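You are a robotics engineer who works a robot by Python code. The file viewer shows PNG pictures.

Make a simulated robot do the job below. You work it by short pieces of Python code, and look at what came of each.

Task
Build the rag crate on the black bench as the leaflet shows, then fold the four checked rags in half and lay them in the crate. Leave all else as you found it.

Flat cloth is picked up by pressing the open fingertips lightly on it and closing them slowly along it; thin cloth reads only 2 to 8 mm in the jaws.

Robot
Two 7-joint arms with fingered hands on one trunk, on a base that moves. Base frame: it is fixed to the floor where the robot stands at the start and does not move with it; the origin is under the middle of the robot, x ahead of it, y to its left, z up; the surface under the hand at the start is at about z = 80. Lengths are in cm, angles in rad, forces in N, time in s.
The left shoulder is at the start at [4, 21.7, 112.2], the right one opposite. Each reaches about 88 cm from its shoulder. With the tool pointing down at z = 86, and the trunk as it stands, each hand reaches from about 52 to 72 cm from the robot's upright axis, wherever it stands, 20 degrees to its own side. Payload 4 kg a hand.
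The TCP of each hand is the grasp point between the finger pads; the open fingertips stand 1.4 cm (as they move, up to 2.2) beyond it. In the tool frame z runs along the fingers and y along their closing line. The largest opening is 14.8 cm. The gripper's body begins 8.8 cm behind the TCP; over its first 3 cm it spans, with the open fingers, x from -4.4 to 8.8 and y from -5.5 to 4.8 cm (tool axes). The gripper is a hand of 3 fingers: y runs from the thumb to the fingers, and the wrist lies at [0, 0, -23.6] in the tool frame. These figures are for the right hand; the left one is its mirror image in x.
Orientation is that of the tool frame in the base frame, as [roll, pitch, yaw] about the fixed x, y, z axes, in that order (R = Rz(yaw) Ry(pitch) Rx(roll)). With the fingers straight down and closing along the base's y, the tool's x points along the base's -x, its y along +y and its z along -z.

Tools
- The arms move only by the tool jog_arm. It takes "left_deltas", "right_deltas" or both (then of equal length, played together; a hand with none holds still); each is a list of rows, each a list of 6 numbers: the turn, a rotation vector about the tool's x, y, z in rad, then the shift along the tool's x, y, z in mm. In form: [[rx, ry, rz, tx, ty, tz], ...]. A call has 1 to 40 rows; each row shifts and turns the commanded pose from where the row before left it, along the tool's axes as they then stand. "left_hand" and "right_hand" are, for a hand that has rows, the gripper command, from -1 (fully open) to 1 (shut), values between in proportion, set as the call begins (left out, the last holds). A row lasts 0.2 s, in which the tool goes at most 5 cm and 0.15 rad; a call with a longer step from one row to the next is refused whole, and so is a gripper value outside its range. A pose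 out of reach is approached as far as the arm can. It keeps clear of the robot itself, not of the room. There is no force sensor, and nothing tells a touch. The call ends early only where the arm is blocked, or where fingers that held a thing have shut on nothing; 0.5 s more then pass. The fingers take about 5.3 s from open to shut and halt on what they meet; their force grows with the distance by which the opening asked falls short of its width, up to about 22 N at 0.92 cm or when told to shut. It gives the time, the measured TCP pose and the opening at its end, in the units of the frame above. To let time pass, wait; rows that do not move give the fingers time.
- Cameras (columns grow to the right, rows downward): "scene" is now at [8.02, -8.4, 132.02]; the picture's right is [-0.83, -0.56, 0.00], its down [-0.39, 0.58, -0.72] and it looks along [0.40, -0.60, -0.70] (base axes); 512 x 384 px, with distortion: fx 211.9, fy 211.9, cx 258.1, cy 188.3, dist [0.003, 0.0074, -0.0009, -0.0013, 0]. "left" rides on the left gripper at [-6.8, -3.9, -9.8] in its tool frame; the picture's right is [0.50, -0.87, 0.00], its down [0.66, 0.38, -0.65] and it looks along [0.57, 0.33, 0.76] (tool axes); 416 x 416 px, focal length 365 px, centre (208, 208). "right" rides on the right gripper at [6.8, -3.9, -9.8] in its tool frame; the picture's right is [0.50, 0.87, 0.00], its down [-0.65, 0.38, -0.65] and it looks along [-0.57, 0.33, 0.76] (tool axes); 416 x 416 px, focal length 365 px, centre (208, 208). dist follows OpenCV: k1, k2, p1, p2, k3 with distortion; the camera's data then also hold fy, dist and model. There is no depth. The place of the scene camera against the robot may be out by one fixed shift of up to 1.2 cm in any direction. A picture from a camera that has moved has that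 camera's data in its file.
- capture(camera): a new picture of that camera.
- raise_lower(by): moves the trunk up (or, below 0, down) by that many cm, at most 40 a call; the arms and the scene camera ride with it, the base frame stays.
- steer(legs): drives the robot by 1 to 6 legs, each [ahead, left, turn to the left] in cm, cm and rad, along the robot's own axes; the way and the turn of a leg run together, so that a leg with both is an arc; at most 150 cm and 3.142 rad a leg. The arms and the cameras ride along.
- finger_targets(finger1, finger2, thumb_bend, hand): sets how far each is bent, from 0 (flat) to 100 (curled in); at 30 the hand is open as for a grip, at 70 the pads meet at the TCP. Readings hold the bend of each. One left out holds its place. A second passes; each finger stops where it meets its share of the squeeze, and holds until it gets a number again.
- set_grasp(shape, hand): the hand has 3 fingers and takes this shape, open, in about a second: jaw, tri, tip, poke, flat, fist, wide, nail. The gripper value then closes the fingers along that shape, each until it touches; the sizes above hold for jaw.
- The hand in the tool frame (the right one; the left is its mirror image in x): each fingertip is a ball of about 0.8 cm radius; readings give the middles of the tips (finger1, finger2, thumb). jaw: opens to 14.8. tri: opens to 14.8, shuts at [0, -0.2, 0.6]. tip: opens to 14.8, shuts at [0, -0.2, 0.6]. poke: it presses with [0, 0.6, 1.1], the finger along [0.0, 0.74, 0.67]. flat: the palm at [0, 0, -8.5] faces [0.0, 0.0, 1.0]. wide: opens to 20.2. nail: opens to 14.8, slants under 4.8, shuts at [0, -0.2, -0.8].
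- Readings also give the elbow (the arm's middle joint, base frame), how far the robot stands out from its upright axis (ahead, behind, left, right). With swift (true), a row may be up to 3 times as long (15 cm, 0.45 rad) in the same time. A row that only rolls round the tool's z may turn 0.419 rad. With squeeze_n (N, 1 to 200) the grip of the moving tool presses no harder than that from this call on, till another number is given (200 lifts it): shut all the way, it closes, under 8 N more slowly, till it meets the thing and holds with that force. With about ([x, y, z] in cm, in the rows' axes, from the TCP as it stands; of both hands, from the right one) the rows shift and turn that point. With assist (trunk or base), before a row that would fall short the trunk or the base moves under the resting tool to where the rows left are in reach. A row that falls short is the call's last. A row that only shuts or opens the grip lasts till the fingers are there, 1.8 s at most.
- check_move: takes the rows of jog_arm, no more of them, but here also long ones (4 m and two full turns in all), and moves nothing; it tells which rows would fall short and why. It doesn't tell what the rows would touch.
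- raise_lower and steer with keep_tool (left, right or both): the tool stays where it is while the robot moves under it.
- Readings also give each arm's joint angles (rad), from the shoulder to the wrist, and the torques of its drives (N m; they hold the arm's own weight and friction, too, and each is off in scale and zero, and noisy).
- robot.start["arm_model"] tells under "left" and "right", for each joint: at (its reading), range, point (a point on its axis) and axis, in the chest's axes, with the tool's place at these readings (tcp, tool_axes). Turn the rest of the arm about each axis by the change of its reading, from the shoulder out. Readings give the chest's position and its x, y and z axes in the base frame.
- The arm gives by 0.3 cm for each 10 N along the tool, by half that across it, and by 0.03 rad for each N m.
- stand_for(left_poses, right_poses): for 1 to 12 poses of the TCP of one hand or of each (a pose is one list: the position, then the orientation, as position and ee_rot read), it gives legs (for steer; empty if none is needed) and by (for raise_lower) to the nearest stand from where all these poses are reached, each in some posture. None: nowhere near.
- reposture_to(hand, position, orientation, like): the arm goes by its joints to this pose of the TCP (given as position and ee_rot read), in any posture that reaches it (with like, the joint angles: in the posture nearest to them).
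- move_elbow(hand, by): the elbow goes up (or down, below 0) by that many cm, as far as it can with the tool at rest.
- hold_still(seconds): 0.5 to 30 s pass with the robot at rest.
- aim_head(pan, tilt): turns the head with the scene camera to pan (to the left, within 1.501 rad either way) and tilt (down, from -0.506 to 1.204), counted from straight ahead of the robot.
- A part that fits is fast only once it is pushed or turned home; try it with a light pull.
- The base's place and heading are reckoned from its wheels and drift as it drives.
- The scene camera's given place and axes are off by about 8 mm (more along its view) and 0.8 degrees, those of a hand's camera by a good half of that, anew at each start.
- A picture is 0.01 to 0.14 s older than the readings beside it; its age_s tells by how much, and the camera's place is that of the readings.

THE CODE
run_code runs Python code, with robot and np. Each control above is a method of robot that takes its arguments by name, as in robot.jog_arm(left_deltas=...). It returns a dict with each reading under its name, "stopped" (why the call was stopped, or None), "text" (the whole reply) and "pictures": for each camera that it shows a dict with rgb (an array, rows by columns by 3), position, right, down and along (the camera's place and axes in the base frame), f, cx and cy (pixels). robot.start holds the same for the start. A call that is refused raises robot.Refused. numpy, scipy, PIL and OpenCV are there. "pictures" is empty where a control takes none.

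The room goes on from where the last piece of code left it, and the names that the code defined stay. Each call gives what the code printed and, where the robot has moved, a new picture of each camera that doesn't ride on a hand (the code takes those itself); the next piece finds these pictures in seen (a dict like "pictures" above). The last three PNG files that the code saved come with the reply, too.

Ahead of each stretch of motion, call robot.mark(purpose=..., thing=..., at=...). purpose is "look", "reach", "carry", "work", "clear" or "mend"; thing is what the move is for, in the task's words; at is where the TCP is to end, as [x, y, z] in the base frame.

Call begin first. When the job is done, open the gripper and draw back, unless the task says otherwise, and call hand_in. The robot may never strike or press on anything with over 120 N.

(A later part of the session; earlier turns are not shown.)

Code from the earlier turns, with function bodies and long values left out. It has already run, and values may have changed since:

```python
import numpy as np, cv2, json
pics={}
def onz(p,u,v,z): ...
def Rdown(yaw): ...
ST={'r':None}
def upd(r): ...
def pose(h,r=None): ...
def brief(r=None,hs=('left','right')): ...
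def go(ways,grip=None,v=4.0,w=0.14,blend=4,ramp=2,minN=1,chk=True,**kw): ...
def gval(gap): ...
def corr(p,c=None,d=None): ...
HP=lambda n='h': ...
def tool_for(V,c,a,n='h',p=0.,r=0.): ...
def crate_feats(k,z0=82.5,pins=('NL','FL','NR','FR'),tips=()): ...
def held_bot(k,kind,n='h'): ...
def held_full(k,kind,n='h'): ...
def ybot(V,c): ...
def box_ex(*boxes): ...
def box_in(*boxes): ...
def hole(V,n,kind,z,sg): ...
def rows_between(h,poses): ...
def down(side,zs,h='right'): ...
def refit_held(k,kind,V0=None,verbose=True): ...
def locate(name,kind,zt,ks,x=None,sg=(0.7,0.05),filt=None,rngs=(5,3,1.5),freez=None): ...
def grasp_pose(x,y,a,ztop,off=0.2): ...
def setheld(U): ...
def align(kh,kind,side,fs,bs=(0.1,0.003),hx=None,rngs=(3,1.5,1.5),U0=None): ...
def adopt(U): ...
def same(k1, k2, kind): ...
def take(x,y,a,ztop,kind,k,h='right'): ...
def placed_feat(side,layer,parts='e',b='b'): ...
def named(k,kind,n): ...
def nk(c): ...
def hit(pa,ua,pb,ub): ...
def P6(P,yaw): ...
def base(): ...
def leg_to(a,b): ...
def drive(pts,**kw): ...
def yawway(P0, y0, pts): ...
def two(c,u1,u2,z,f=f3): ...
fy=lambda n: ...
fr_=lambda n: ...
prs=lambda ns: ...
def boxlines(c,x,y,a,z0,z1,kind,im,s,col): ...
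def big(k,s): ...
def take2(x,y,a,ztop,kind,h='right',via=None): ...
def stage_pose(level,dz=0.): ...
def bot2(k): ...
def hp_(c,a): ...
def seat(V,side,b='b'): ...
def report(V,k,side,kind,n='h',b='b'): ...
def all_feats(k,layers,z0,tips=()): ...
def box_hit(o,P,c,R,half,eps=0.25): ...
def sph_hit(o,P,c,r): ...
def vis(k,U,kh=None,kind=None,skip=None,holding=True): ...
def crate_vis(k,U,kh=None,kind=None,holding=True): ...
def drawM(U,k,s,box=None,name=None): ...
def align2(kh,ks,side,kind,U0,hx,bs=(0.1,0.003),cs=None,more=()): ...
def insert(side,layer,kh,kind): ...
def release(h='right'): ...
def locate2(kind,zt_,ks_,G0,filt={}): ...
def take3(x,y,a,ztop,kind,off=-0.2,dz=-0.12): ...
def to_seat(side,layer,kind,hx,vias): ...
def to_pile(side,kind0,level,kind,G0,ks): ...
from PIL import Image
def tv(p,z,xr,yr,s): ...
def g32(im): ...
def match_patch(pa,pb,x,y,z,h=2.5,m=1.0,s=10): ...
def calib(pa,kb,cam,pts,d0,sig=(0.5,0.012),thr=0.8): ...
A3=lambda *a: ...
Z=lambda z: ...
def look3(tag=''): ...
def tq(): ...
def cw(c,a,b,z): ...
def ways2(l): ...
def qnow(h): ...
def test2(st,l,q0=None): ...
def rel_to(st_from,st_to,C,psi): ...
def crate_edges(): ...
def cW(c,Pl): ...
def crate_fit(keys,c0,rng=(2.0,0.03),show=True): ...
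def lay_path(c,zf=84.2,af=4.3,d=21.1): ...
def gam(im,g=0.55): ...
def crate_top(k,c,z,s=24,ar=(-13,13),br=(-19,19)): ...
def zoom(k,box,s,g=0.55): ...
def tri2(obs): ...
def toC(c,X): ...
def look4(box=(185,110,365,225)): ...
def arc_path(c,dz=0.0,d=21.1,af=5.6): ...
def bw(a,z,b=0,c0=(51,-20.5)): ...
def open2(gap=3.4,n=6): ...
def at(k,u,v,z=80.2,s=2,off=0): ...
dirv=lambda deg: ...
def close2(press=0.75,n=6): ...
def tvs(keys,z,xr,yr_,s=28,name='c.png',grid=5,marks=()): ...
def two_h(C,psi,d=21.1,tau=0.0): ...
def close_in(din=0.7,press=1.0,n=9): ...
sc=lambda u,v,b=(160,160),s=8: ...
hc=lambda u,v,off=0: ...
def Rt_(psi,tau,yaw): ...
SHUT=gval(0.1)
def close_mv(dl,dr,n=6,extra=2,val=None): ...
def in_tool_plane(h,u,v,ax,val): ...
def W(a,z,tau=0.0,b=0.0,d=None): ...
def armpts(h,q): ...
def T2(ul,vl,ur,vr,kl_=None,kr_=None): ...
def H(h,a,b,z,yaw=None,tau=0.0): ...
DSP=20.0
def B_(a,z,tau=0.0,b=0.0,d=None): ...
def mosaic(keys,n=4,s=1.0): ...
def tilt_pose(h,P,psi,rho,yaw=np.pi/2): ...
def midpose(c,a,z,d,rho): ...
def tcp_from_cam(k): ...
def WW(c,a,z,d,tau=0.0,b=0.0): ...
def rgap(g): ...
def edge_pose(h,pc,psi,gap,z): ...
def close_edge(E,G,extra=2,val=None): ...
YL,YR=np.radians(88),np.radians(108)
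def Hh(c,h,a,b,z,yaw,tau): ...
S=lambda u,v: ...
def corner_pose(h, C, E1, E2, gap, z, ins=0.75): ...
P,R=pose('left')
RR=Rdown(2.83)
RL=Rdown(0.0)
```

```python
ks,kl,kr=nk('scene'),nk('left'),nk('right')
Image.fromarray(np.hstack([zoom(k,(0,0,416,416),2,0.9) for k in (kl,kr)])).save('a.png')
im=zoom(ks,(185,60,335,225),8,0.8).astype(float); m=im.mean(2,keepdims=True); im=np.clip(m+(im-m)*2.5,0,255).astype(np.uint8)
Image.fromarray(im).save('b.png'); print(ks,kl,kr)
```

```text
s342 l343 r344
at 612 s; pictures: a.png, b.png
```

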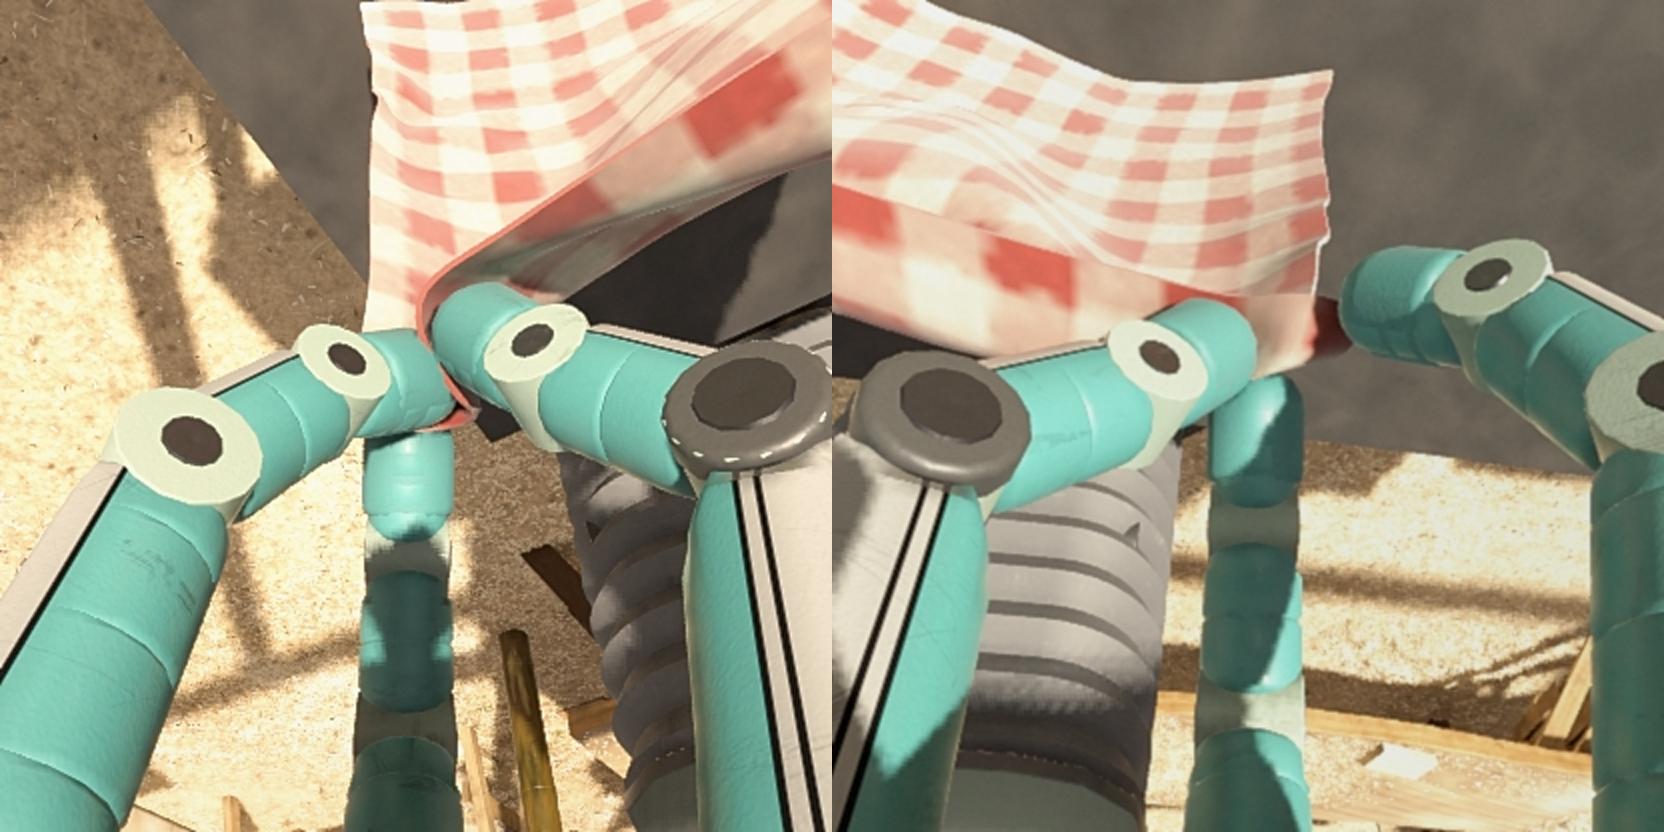

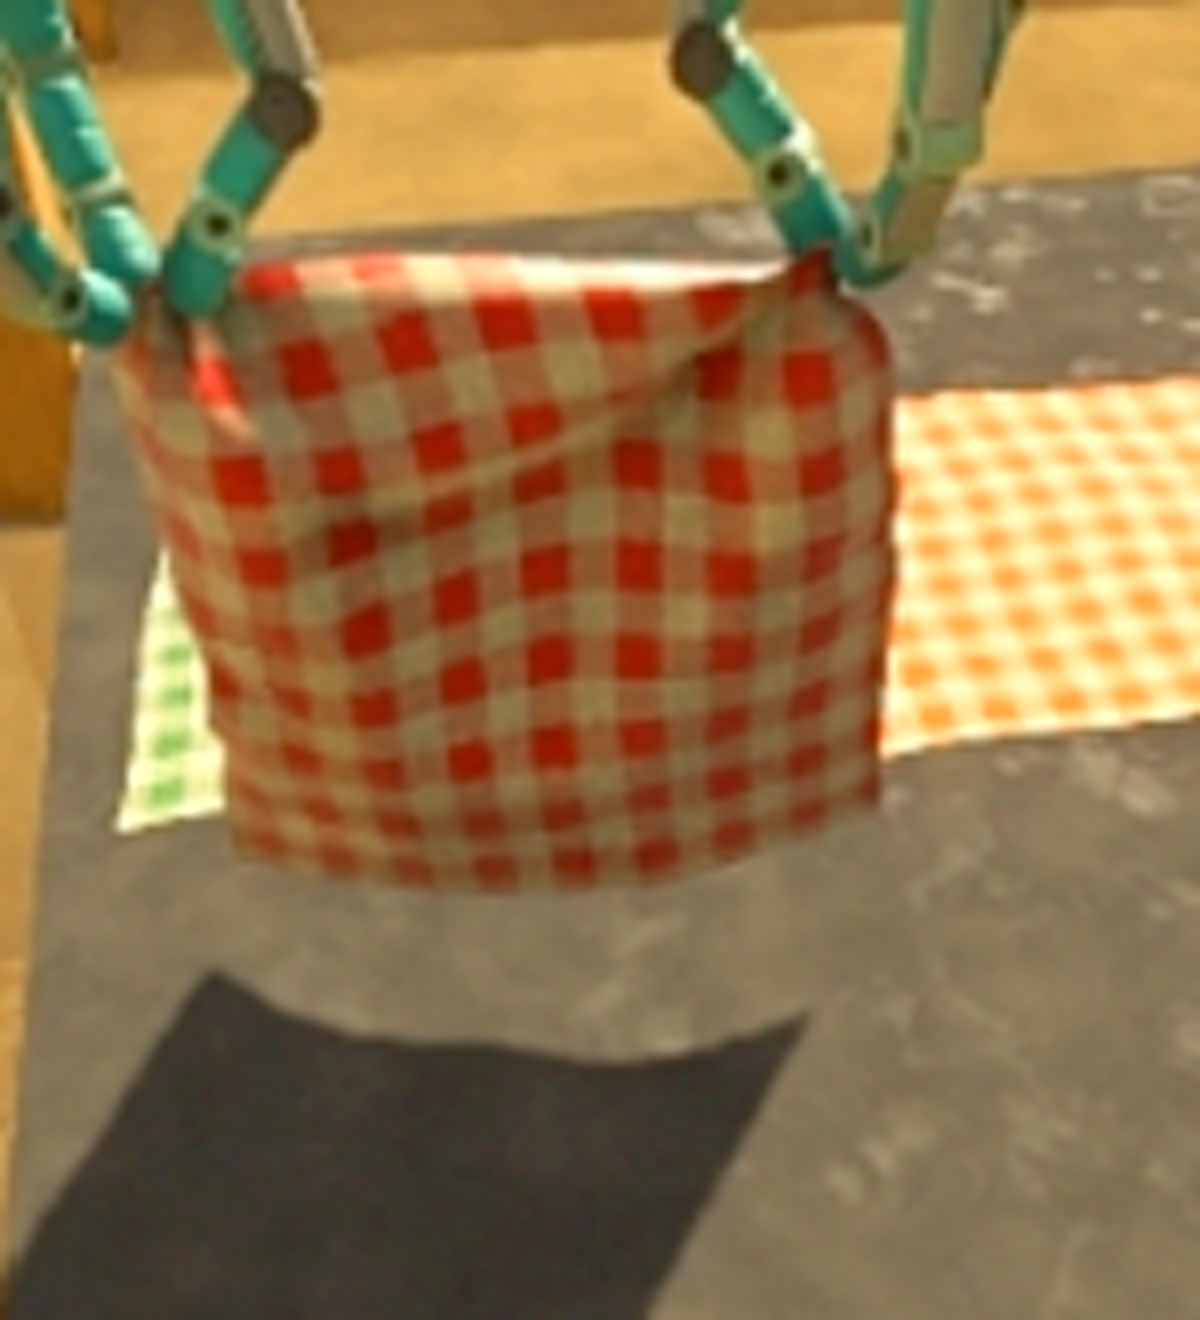

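```python
b0=(185,60)
print('BL',tri2([(ks,*sc(238,858,b0)),(kl,*hc(362,3))]))
print('BR',tri2([(ks,*sc(878,803,b0)),(kr,*hc(1333,71,832))]))
print('mid hem',tri2([(ks,*sc(660,868,b0)),(kr,*hc(1105,90,832))]))
for u,v in [(380,880),(500,890),(580,888),(660,880),(740,850)]:
    print(onz(corr(pics[ks]),*sc(u,v,b0),83.3).round(1))
print(np.degrees(YL),np.degrees(YR),DSP)
```

```text
BL (array([55.691, 33.356, 82.865]), np.float64(0.09209653065169769))
BR (array([54.202,  8.817, 85.046]), np.float64(0.1305399039577594))
mid hem (array([51.36 , 17.7  , 85.301]), np.float64(0.12058093878005949))
[53.6 27.9 83.3]
[52.7 23.4 83.3]
[52.5 20.4 83.3]
[52.6 17.4 83.3]
[53.9 14.2 83.3]
88.0 108.0 20.0
at 612 s; pictures: none, as the robot has not moved
```

```python
robot.mark(purpose='work',thing='red checked rag',at=[51.0,32.2,85.5])
yl,yr=32.2,12.3
L=[(54.0,104.6),(50.5,102.6),(41.5,93.6)]
r=go({'left':[(A3(x,yl,z),RL) for x,z in L],'right':[(A3(x,yr,z-2.1),RR) for x,z in L]},v=2.0,blend=2)
brief(); ks,kl,kr=look4((185,110,335,235))
```

```text
t 615.3 stopped None base [-3.51, 24.15, 0.066] chest [-2.78, 24.14, 112.16] out [55.0, 28.0, 38.0, 48.0]
  left [41.47 32.34 93.59] yaw -0.006 z-axis [ 0.     0.009 -1.   ] gap 1.23 bend [74.0, 66.0, 66.0] 
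    tips [[0.2, -0.08, 0.19], [1.56, 0.79, 0.39], [0.03, -1.32, 0.48]] q [1.871, 0.353, -1.803, 1.838, -1.836, 1.66, -0.719] elbow [32.2, 58.3, 122.0]
  right [41.48 12.29 91.49] yaw 2.830 z-axis [-0.005  0.    -1.   ] gap 1.61 bend [60.0, 70.0, 69.0] 
    tips [[2.32, 1.42, 0.62], [-0.67, 0.53, 0.65], [-0.06, -0.64, 0.51]] q [1.477, 0.641, -1.337, 2.018, 2.356, -2.201, -2.182] elbow [34.5, -14.3, 110.0]
s345 l346 r347
at 615 s; pictures: scene, a.png, b.png
```

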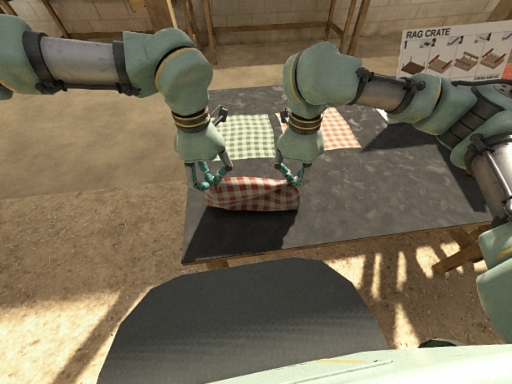

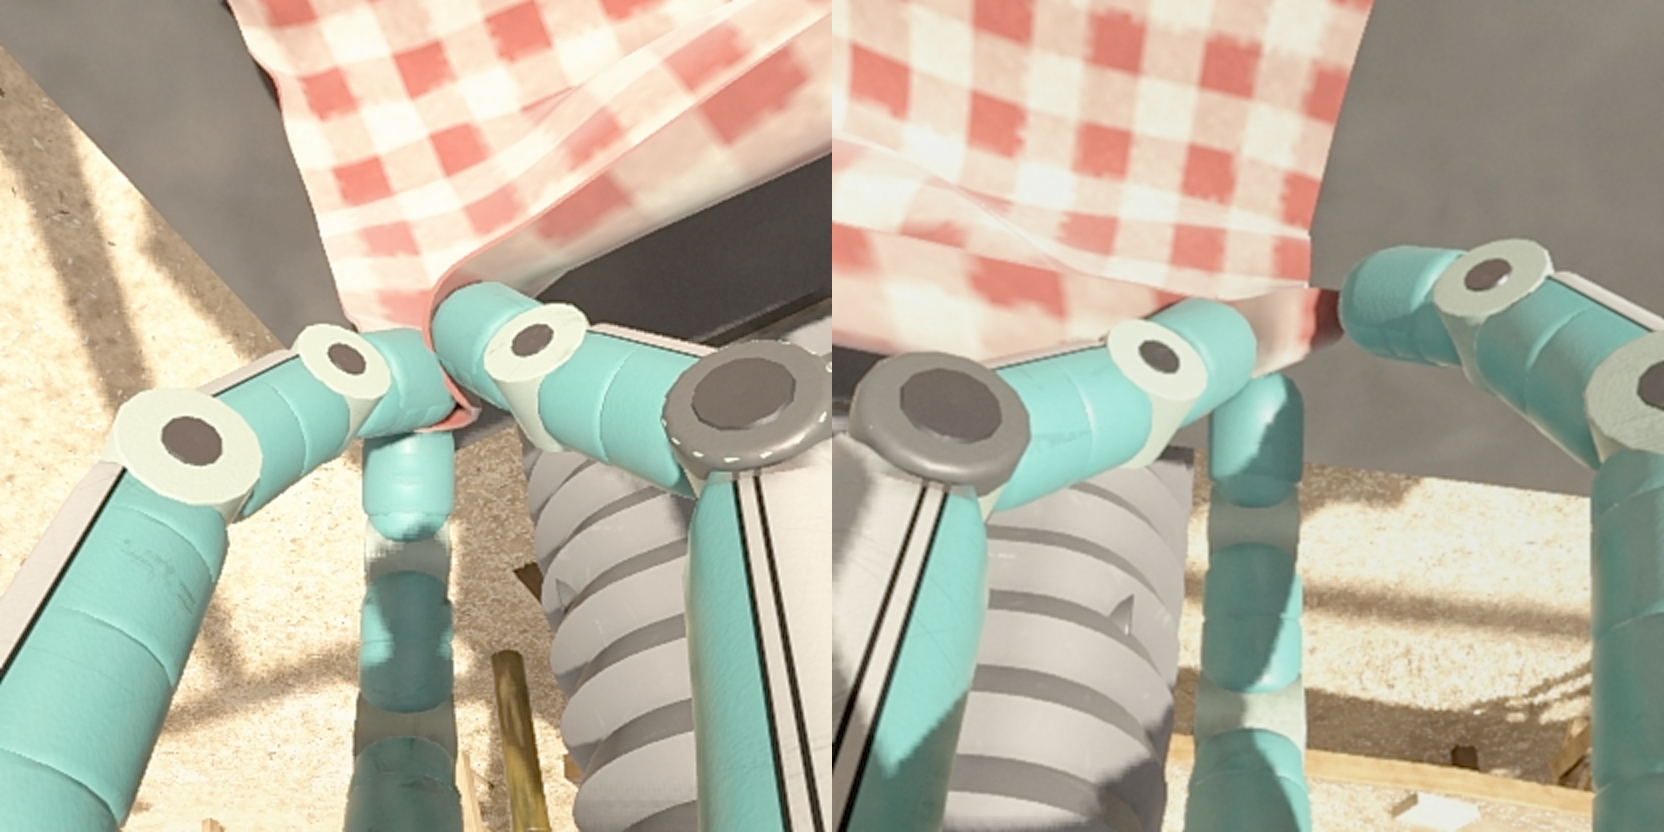

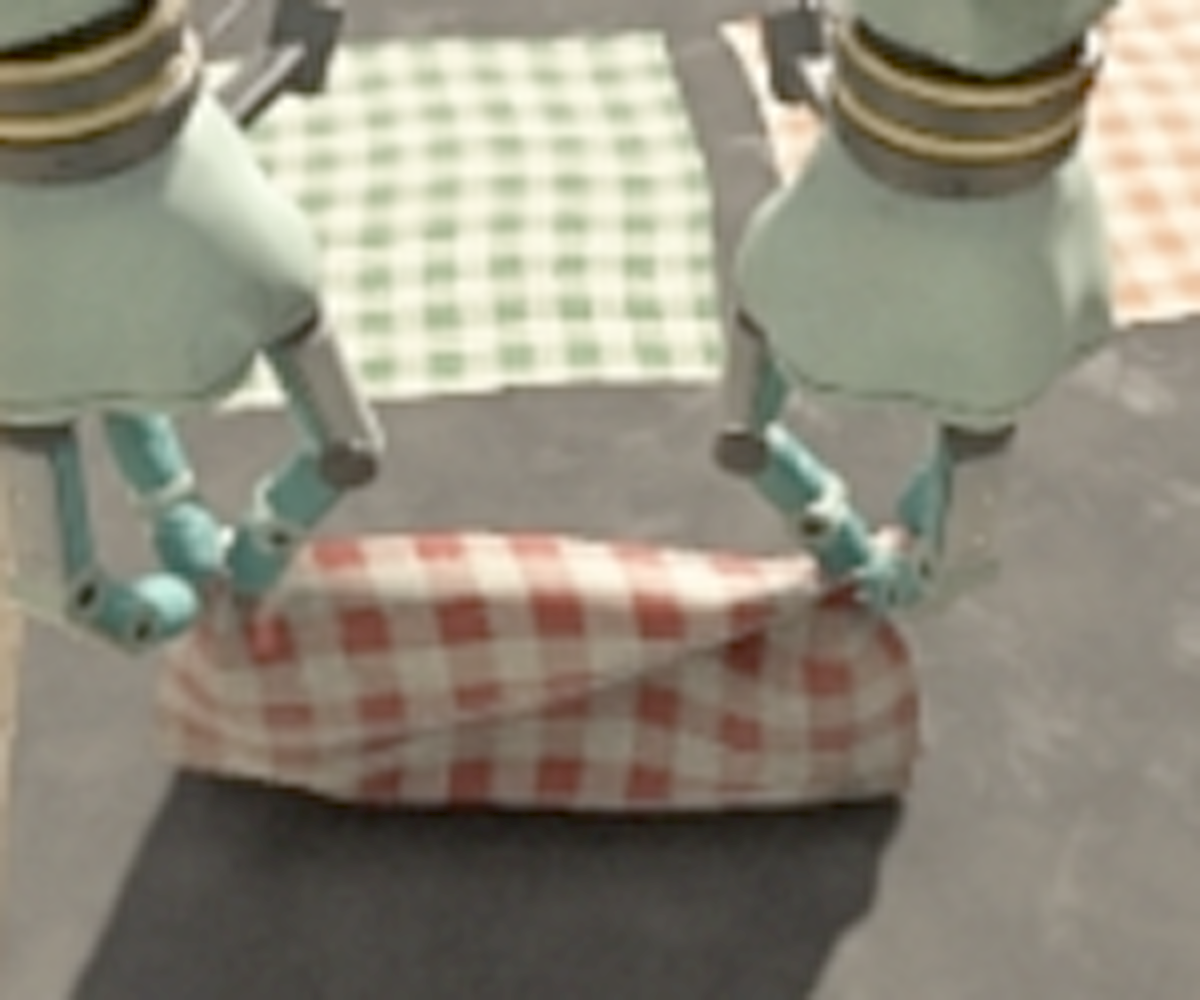

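```python
r=go({'left':[(A3(45.0,yl,91.3),RL),(A3(48.5,yl,88.0),RL),(A3(50.5,yl,85.3),RL)],
      'right':[(A3(44.5,yr,89.6),RR),(A3(47.5,yr,87.0),RR),(A3(49.0,yr,84.8),RR)]},v=1.8,blend=2)
brief(); ks,kl,kr=look4((185,140,335,235))
tvs([kl,kr],80.3,(36,60),(4,40),s=22)
```

```text
t 617.8 stopped None base [-3.51, 24.15, 0.066] chest [-2.73, 24.14, 112.07] out [63.0, 28.0, 35.0, 46.0]
  left [50.45 32.15 85.33] yaw 0.002 z-axis [-0.002  0.001 -1.   ] gap 1.23 bend [74.0, 66.0, 66.0] 
    tips [[0.2, -0.08, 0.19], [1.56, 0.79, 0.39], [0.03, -1.32, 0.48]] q [1.702, 0.239, -1.885, 1.431, -1.862, 1.559, -0.949] elbow [34.5, 54.5, 115.9]
  right [49.   12.26 84.82] yaw 2.831 z-axis [ 0.002  0.001 -1.   ] gap 1.61 bend [60.0, 70.0, 69.0] 
    tips [[2.32, 1.42, 0.62], [-0.67, 0.53, 0.65], [-0.06, -0.64, 0.51]] q [1.274, 0.553, -1.227, 1.709, 2.128, -2.227, -2.449] elbow [34.8, -11.6, 103.6]
s348 l349 r350
at 618 s; pictures: scene, a.png, b.png, c.png
```

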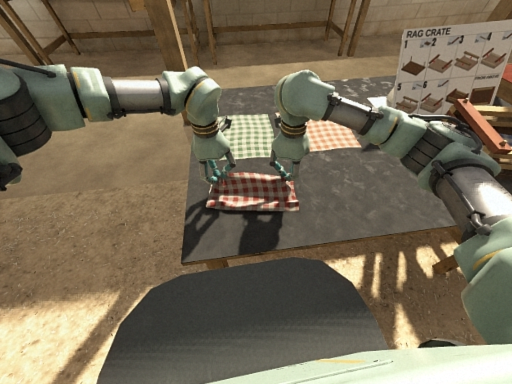

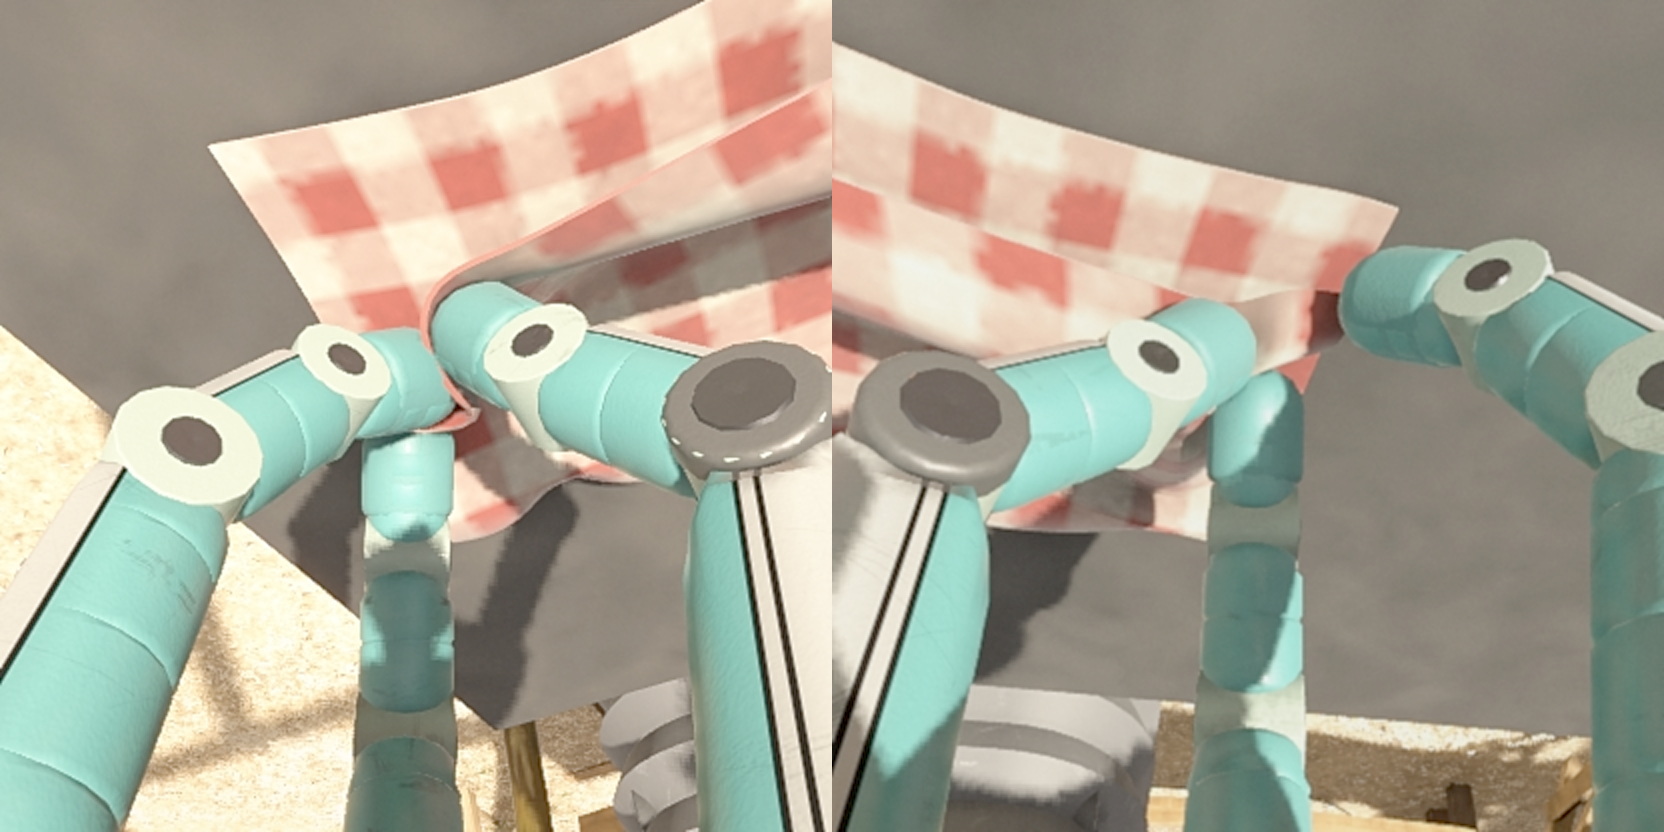

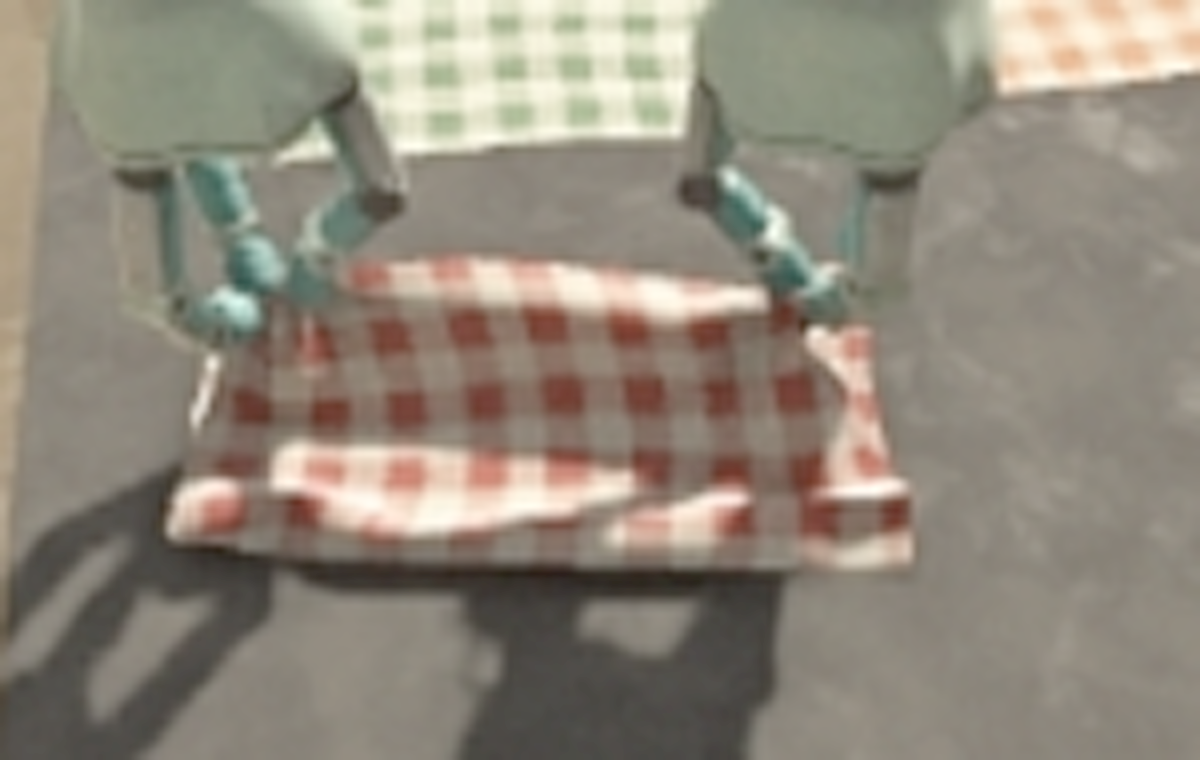

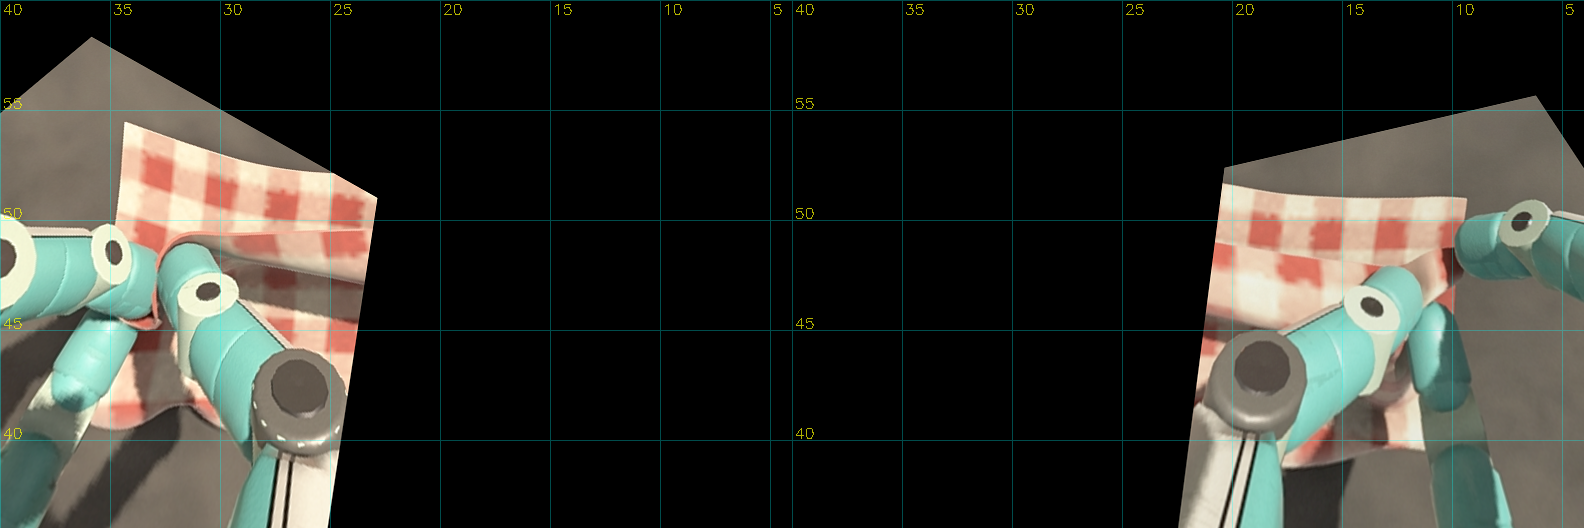

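```python
robot.mark(purpose='work',thing='red checked rag',at=[52.3,32.4,82.6])
r=go({'left':[(A3(52.3,32.4,82.6),RL)],'right':[(A3(49.7,11.9,82.6),RR)]},v=1.2)
ks,kl,kr=look4((185,140,335,235)); brief()
```

```text
s351 l352 r353
t 619.3 stopped None base [-3.51, 24.15, 0.066] chest [-2.73, 24.13, 112.07] out [65.0, 28.0, 34.0, 46.0]
  left [52.33 32.37 82.56] yaw 0.002 z-axis [-0.003 -0.002 -1.   ] gap 1.23 bend [74.0, 66.0, 66.0] 
    tips [[0.2, -0.08, 0.19], [1.56, 0.79, 0.39], [-0.06, -1.52, 0.48]] q [1.646, 0.208, -1.901, 1.319, -1.864, 1.525, -1.011] elbow [35.0, 53.4, 113.9]
  right [49.75 11.93 82.59] yaw 2.830 z-axis [ 0.003  0.003 -1.   ] gap 1.65 bend [60.0, 70.0, 69.0] 
    tips [[2.32, 1.42, 0.62], [-0.67, 0.53, 0.65], [0.05, -0.77, 0.5]] q [1.216, 0.545, -1.201, 1.669, 2.056, -2.206, -2.512] elbow [34.4, -11.4, 101.8]
at 619 s; pictures: scene, a.png, b.png
```

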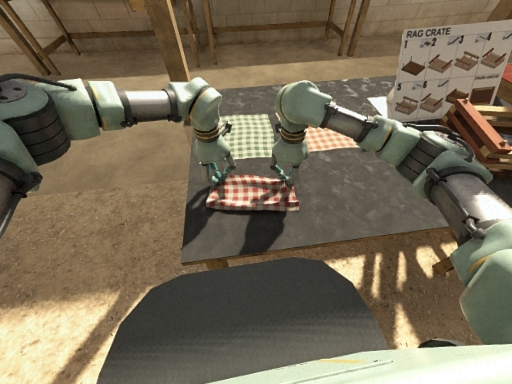

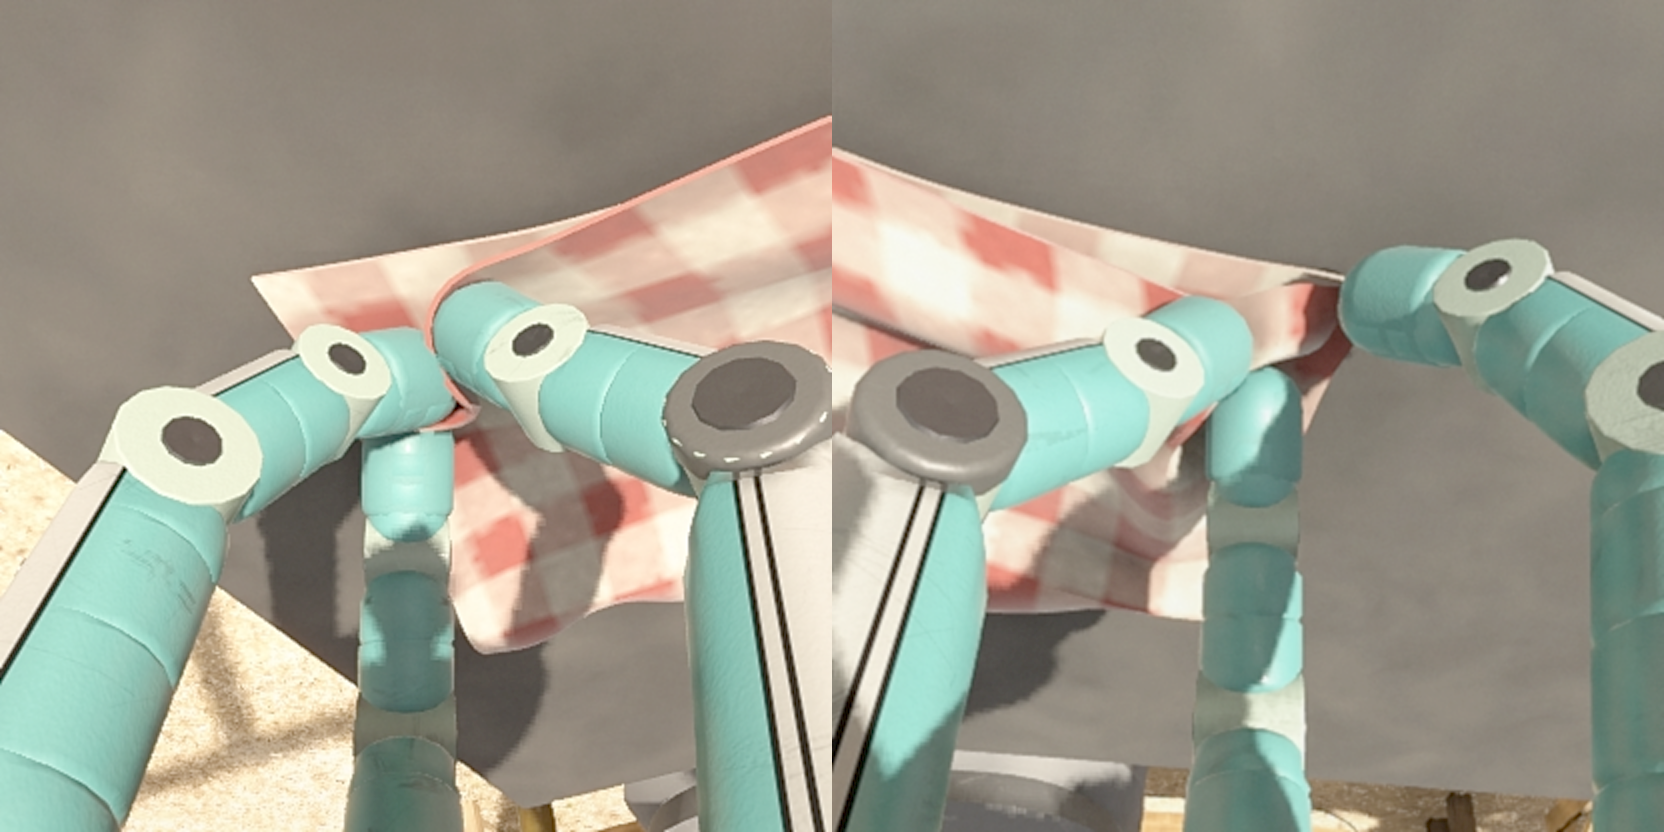

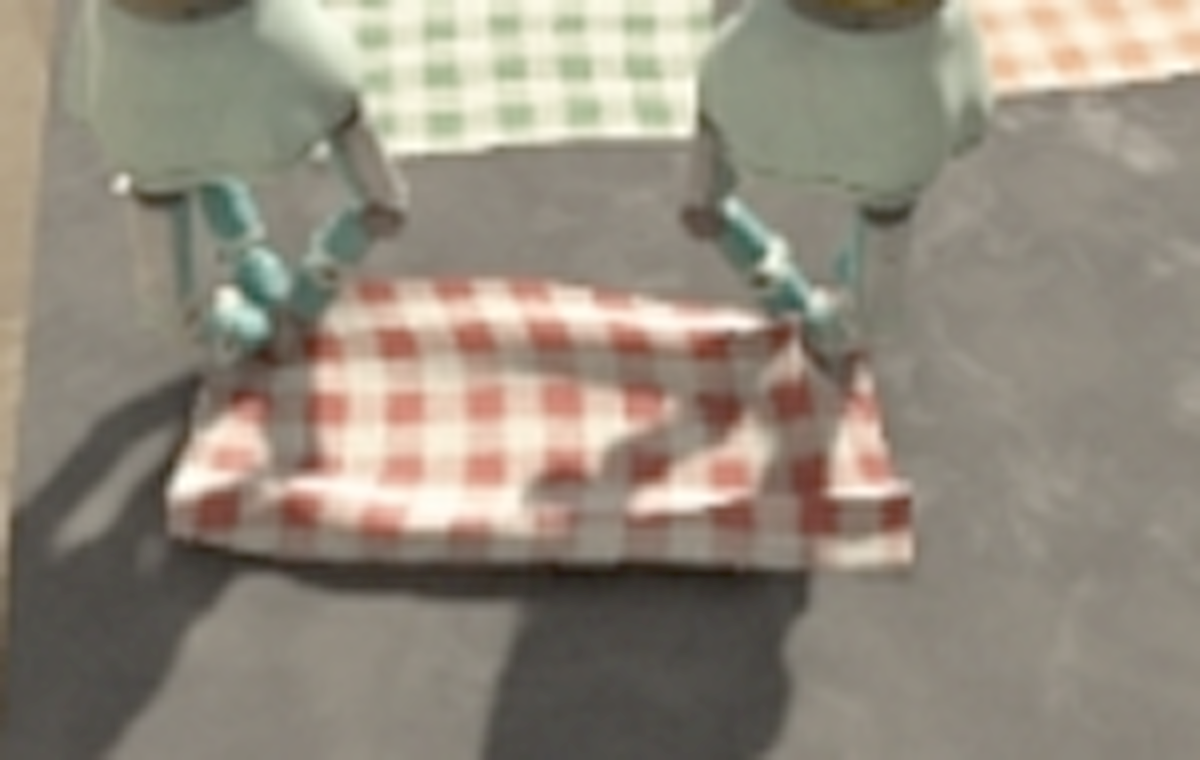

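```python
robot.mark(purpose='clear',thing='red checked rag',at=[52.3,32.4,86.5])
r=upd(robot.jog_arm(left_deltas=[[0]*6]*3+[[0,0,0,0,0,-2]]*2,right_deltas=[[0]*6]*3+[[0,0,0,0,0,-2]]*2,left_hand=gval(4.0),right_hand=gval(4.0),squeeze_n=12))
robot.mark(purpose='reach',thing='red checked rag (folded)',at=[43.5,32.2,86.5])
r=go({'left':[(A3(52.3,32.4,87.0),Rdown(np.radians(3))),(A3(48,32.3,88.0),Rdown(np.radians(45))),(A3(43.8,32.2,86.5),Rdown(np.radians(87)))],
      'right':[(A3(49.7,11.9,87.0),Rdown(np.radians(160))),(A3(46.5,12.2,88.0),Rdown(np.radians(125))),(A3(42.8,12.5,86.5),Rdown(np.radians(87)))]},v=2.5,w=0.14,blend=2)
ks,kl,kr=look4((185,140,335,235)); brief(); tvs([ks,kl,kr],80.6,(36,58),(5,39),s=18)
```

```text
s354 l355 r356
t 625.0 stopped None base [-3.51, 24.15, 0.066] chest [-2.77, 24.14, 112.34] out [55.0, 28.0, 38.0, 47.0]
  left [43.8  32.3  86.49] yaw 1.515 z-axis [ 0.003 -0.003 -1.   ] gap 4.03 bend [59.0, 59.0, 59.0] 
    tips [[-2.41, 1.38, 0.66], [2.38, 1.36, 0.64], [0.04, -2.84, 0.54]] q [1.649, 0.349, -1.747, 1.756, -2.046, 1.686, 0.759] elbow [33.6, 58.3, 114.6]
  right [42.81 12.56 86.51] yaw 1.519 z-axis [-0.001 -0.003 -1.   ] gap 4.09 bend [59.0, 60.0, 59.0] 
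    tips [[2.44, 1.38, 0.62], [-2.42, 1.35, 0.6], [0.01, -2.82, 0.62]] q [1.489, 0.639, -1.527, 1.967, 2.136, -1.944, -1.058] elbow [34.6, -14.21, 110.0]
at 625 s; pictures: scene, a.png, b.png, c.png
```

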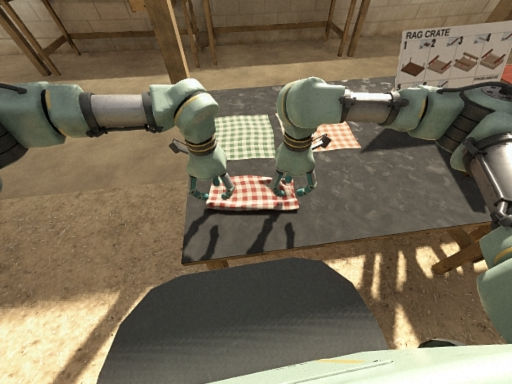

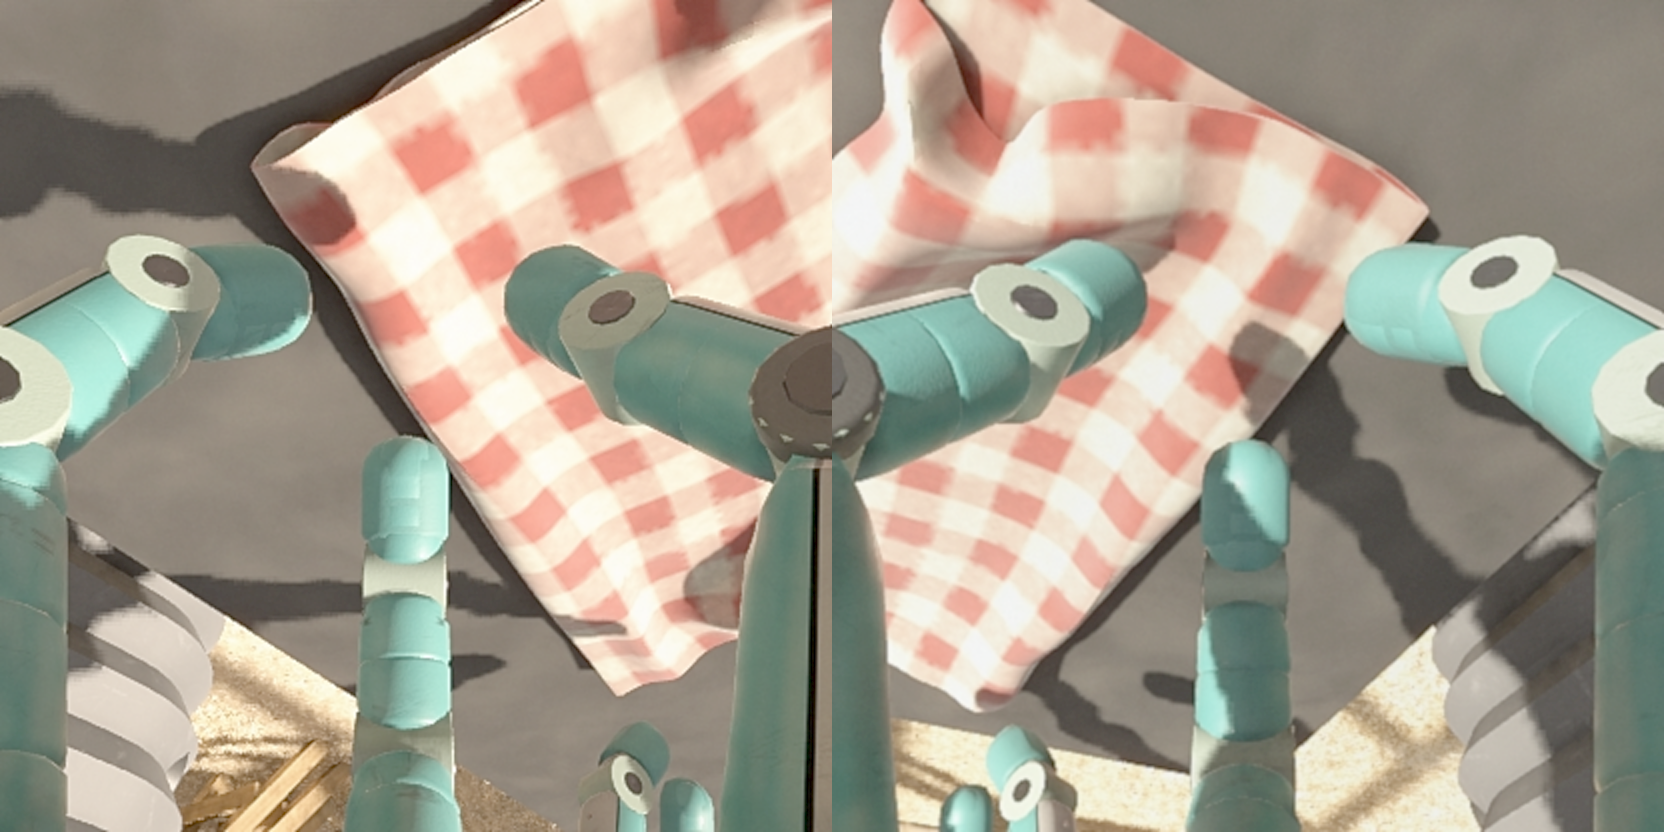

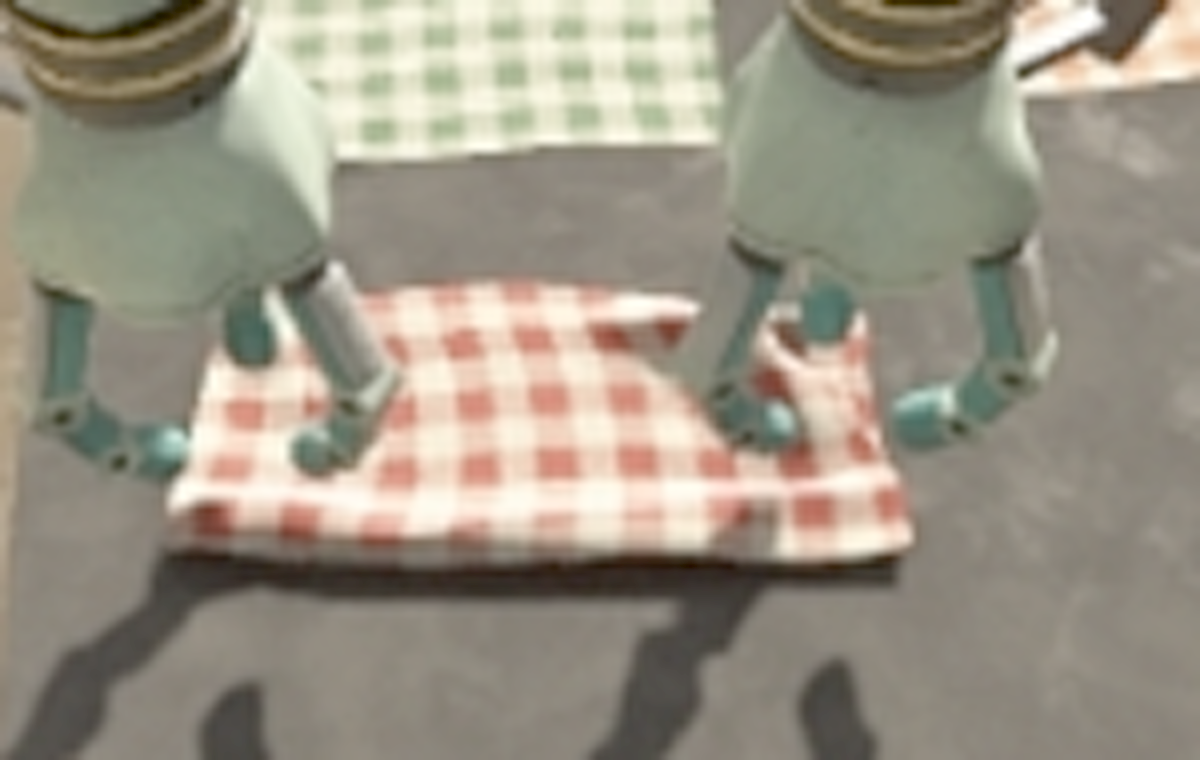

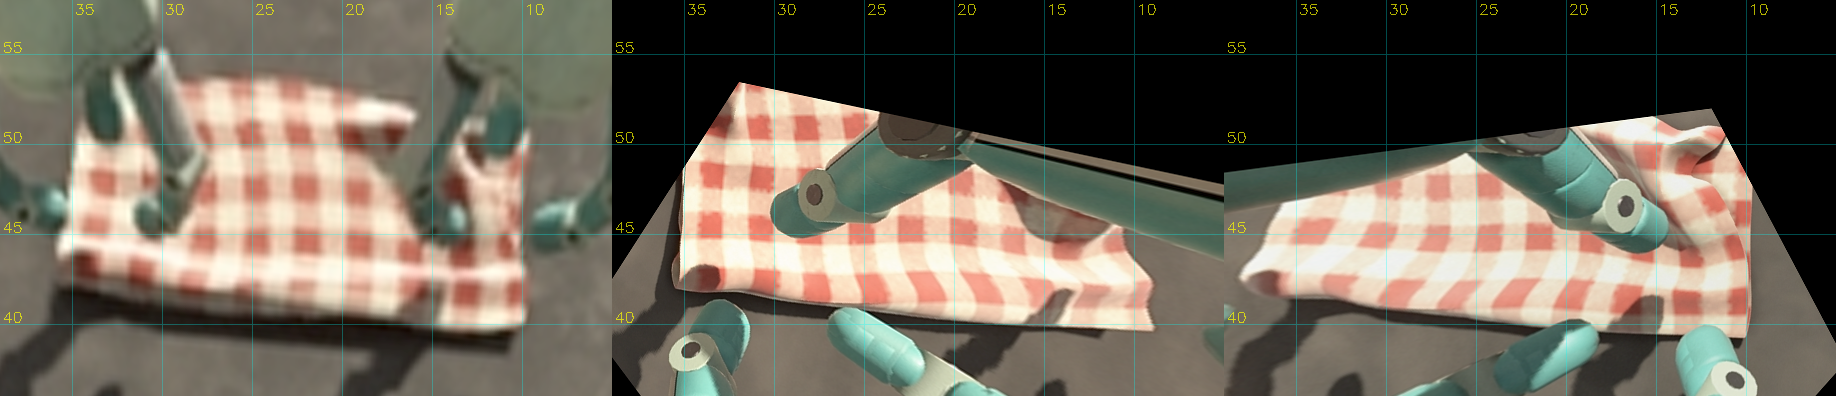

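```python
print(at(kl,345,295,80.8),at(kl,385,375,80.8),at(kr,1400,252,80.8,off=832),at(kr,1330,335,80.8,off=832),at(kr,1280,400,80.8,off=832))
ps=-0.097; Rb=Rt_(ps,0.06,np.pi/2)
robot.mark(purpose='reach',thing='red checked rag (folded)',at=[42.3,32.3,81.6])
r=go({'left':[(A3(42.3,32.3,83.5),Rb),(A3(42.3,32.3,81.55),Rb)],'right':[(A3(39.9,13.1,83.5),Rb),(A3(39.9,13.1,81.55),Rb)]},v=1.0,blend=1)
ks,kl,kr=look4((185,140,335,235)); brief()
```

```text
[41.88  31.833 80.8  ] [41.295 29.234 80.8  ] [39.334 11.169 80.8  ] [39.54  13.948 80.8  ] [39.611 16.433 80.8  ]
s357 l358 r359
t 627.1 stopped None base [-3.51, 24.15, 0.068] chest [-2.85, 24.13, 112.35] out [53.0, 28.0, 38.0, 47.0]
  left [42.27 32.26 81.7 ] yaw 1.473 z-axis [ 0.059 -0.008 -0.998] gap 4.03 bend [59.0, 59.0, 59.0] 
    tips [[-2.41, 1.38, 0.66], [2.38, 1.36, 0.64], [0.04, -2.84, 0.54]] q [1.564, 0.365, -1.791, 1.85, -2.178, 1.602, 0.86] elbow [33.4, 58.8, 111.5]
  right [39.84 13.06 81.6 ] yaw 1.477 z-axis [ 0.055 -0.007 -0.998] gap 4.09 bend [59.0, 60.0, 59.0] 
    tips [[2.44, 1.38, 0.62], [-2.42, 1.35, 0.6], [0.01, -2.82, 0.62]] q [1.382, 0.642, -1.574, 2.1, 1.925, -1.885, -0.911] elbow [34.1, -14.4, 106.6]
at 627 s; pictures: scene, a.png, b.png
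```

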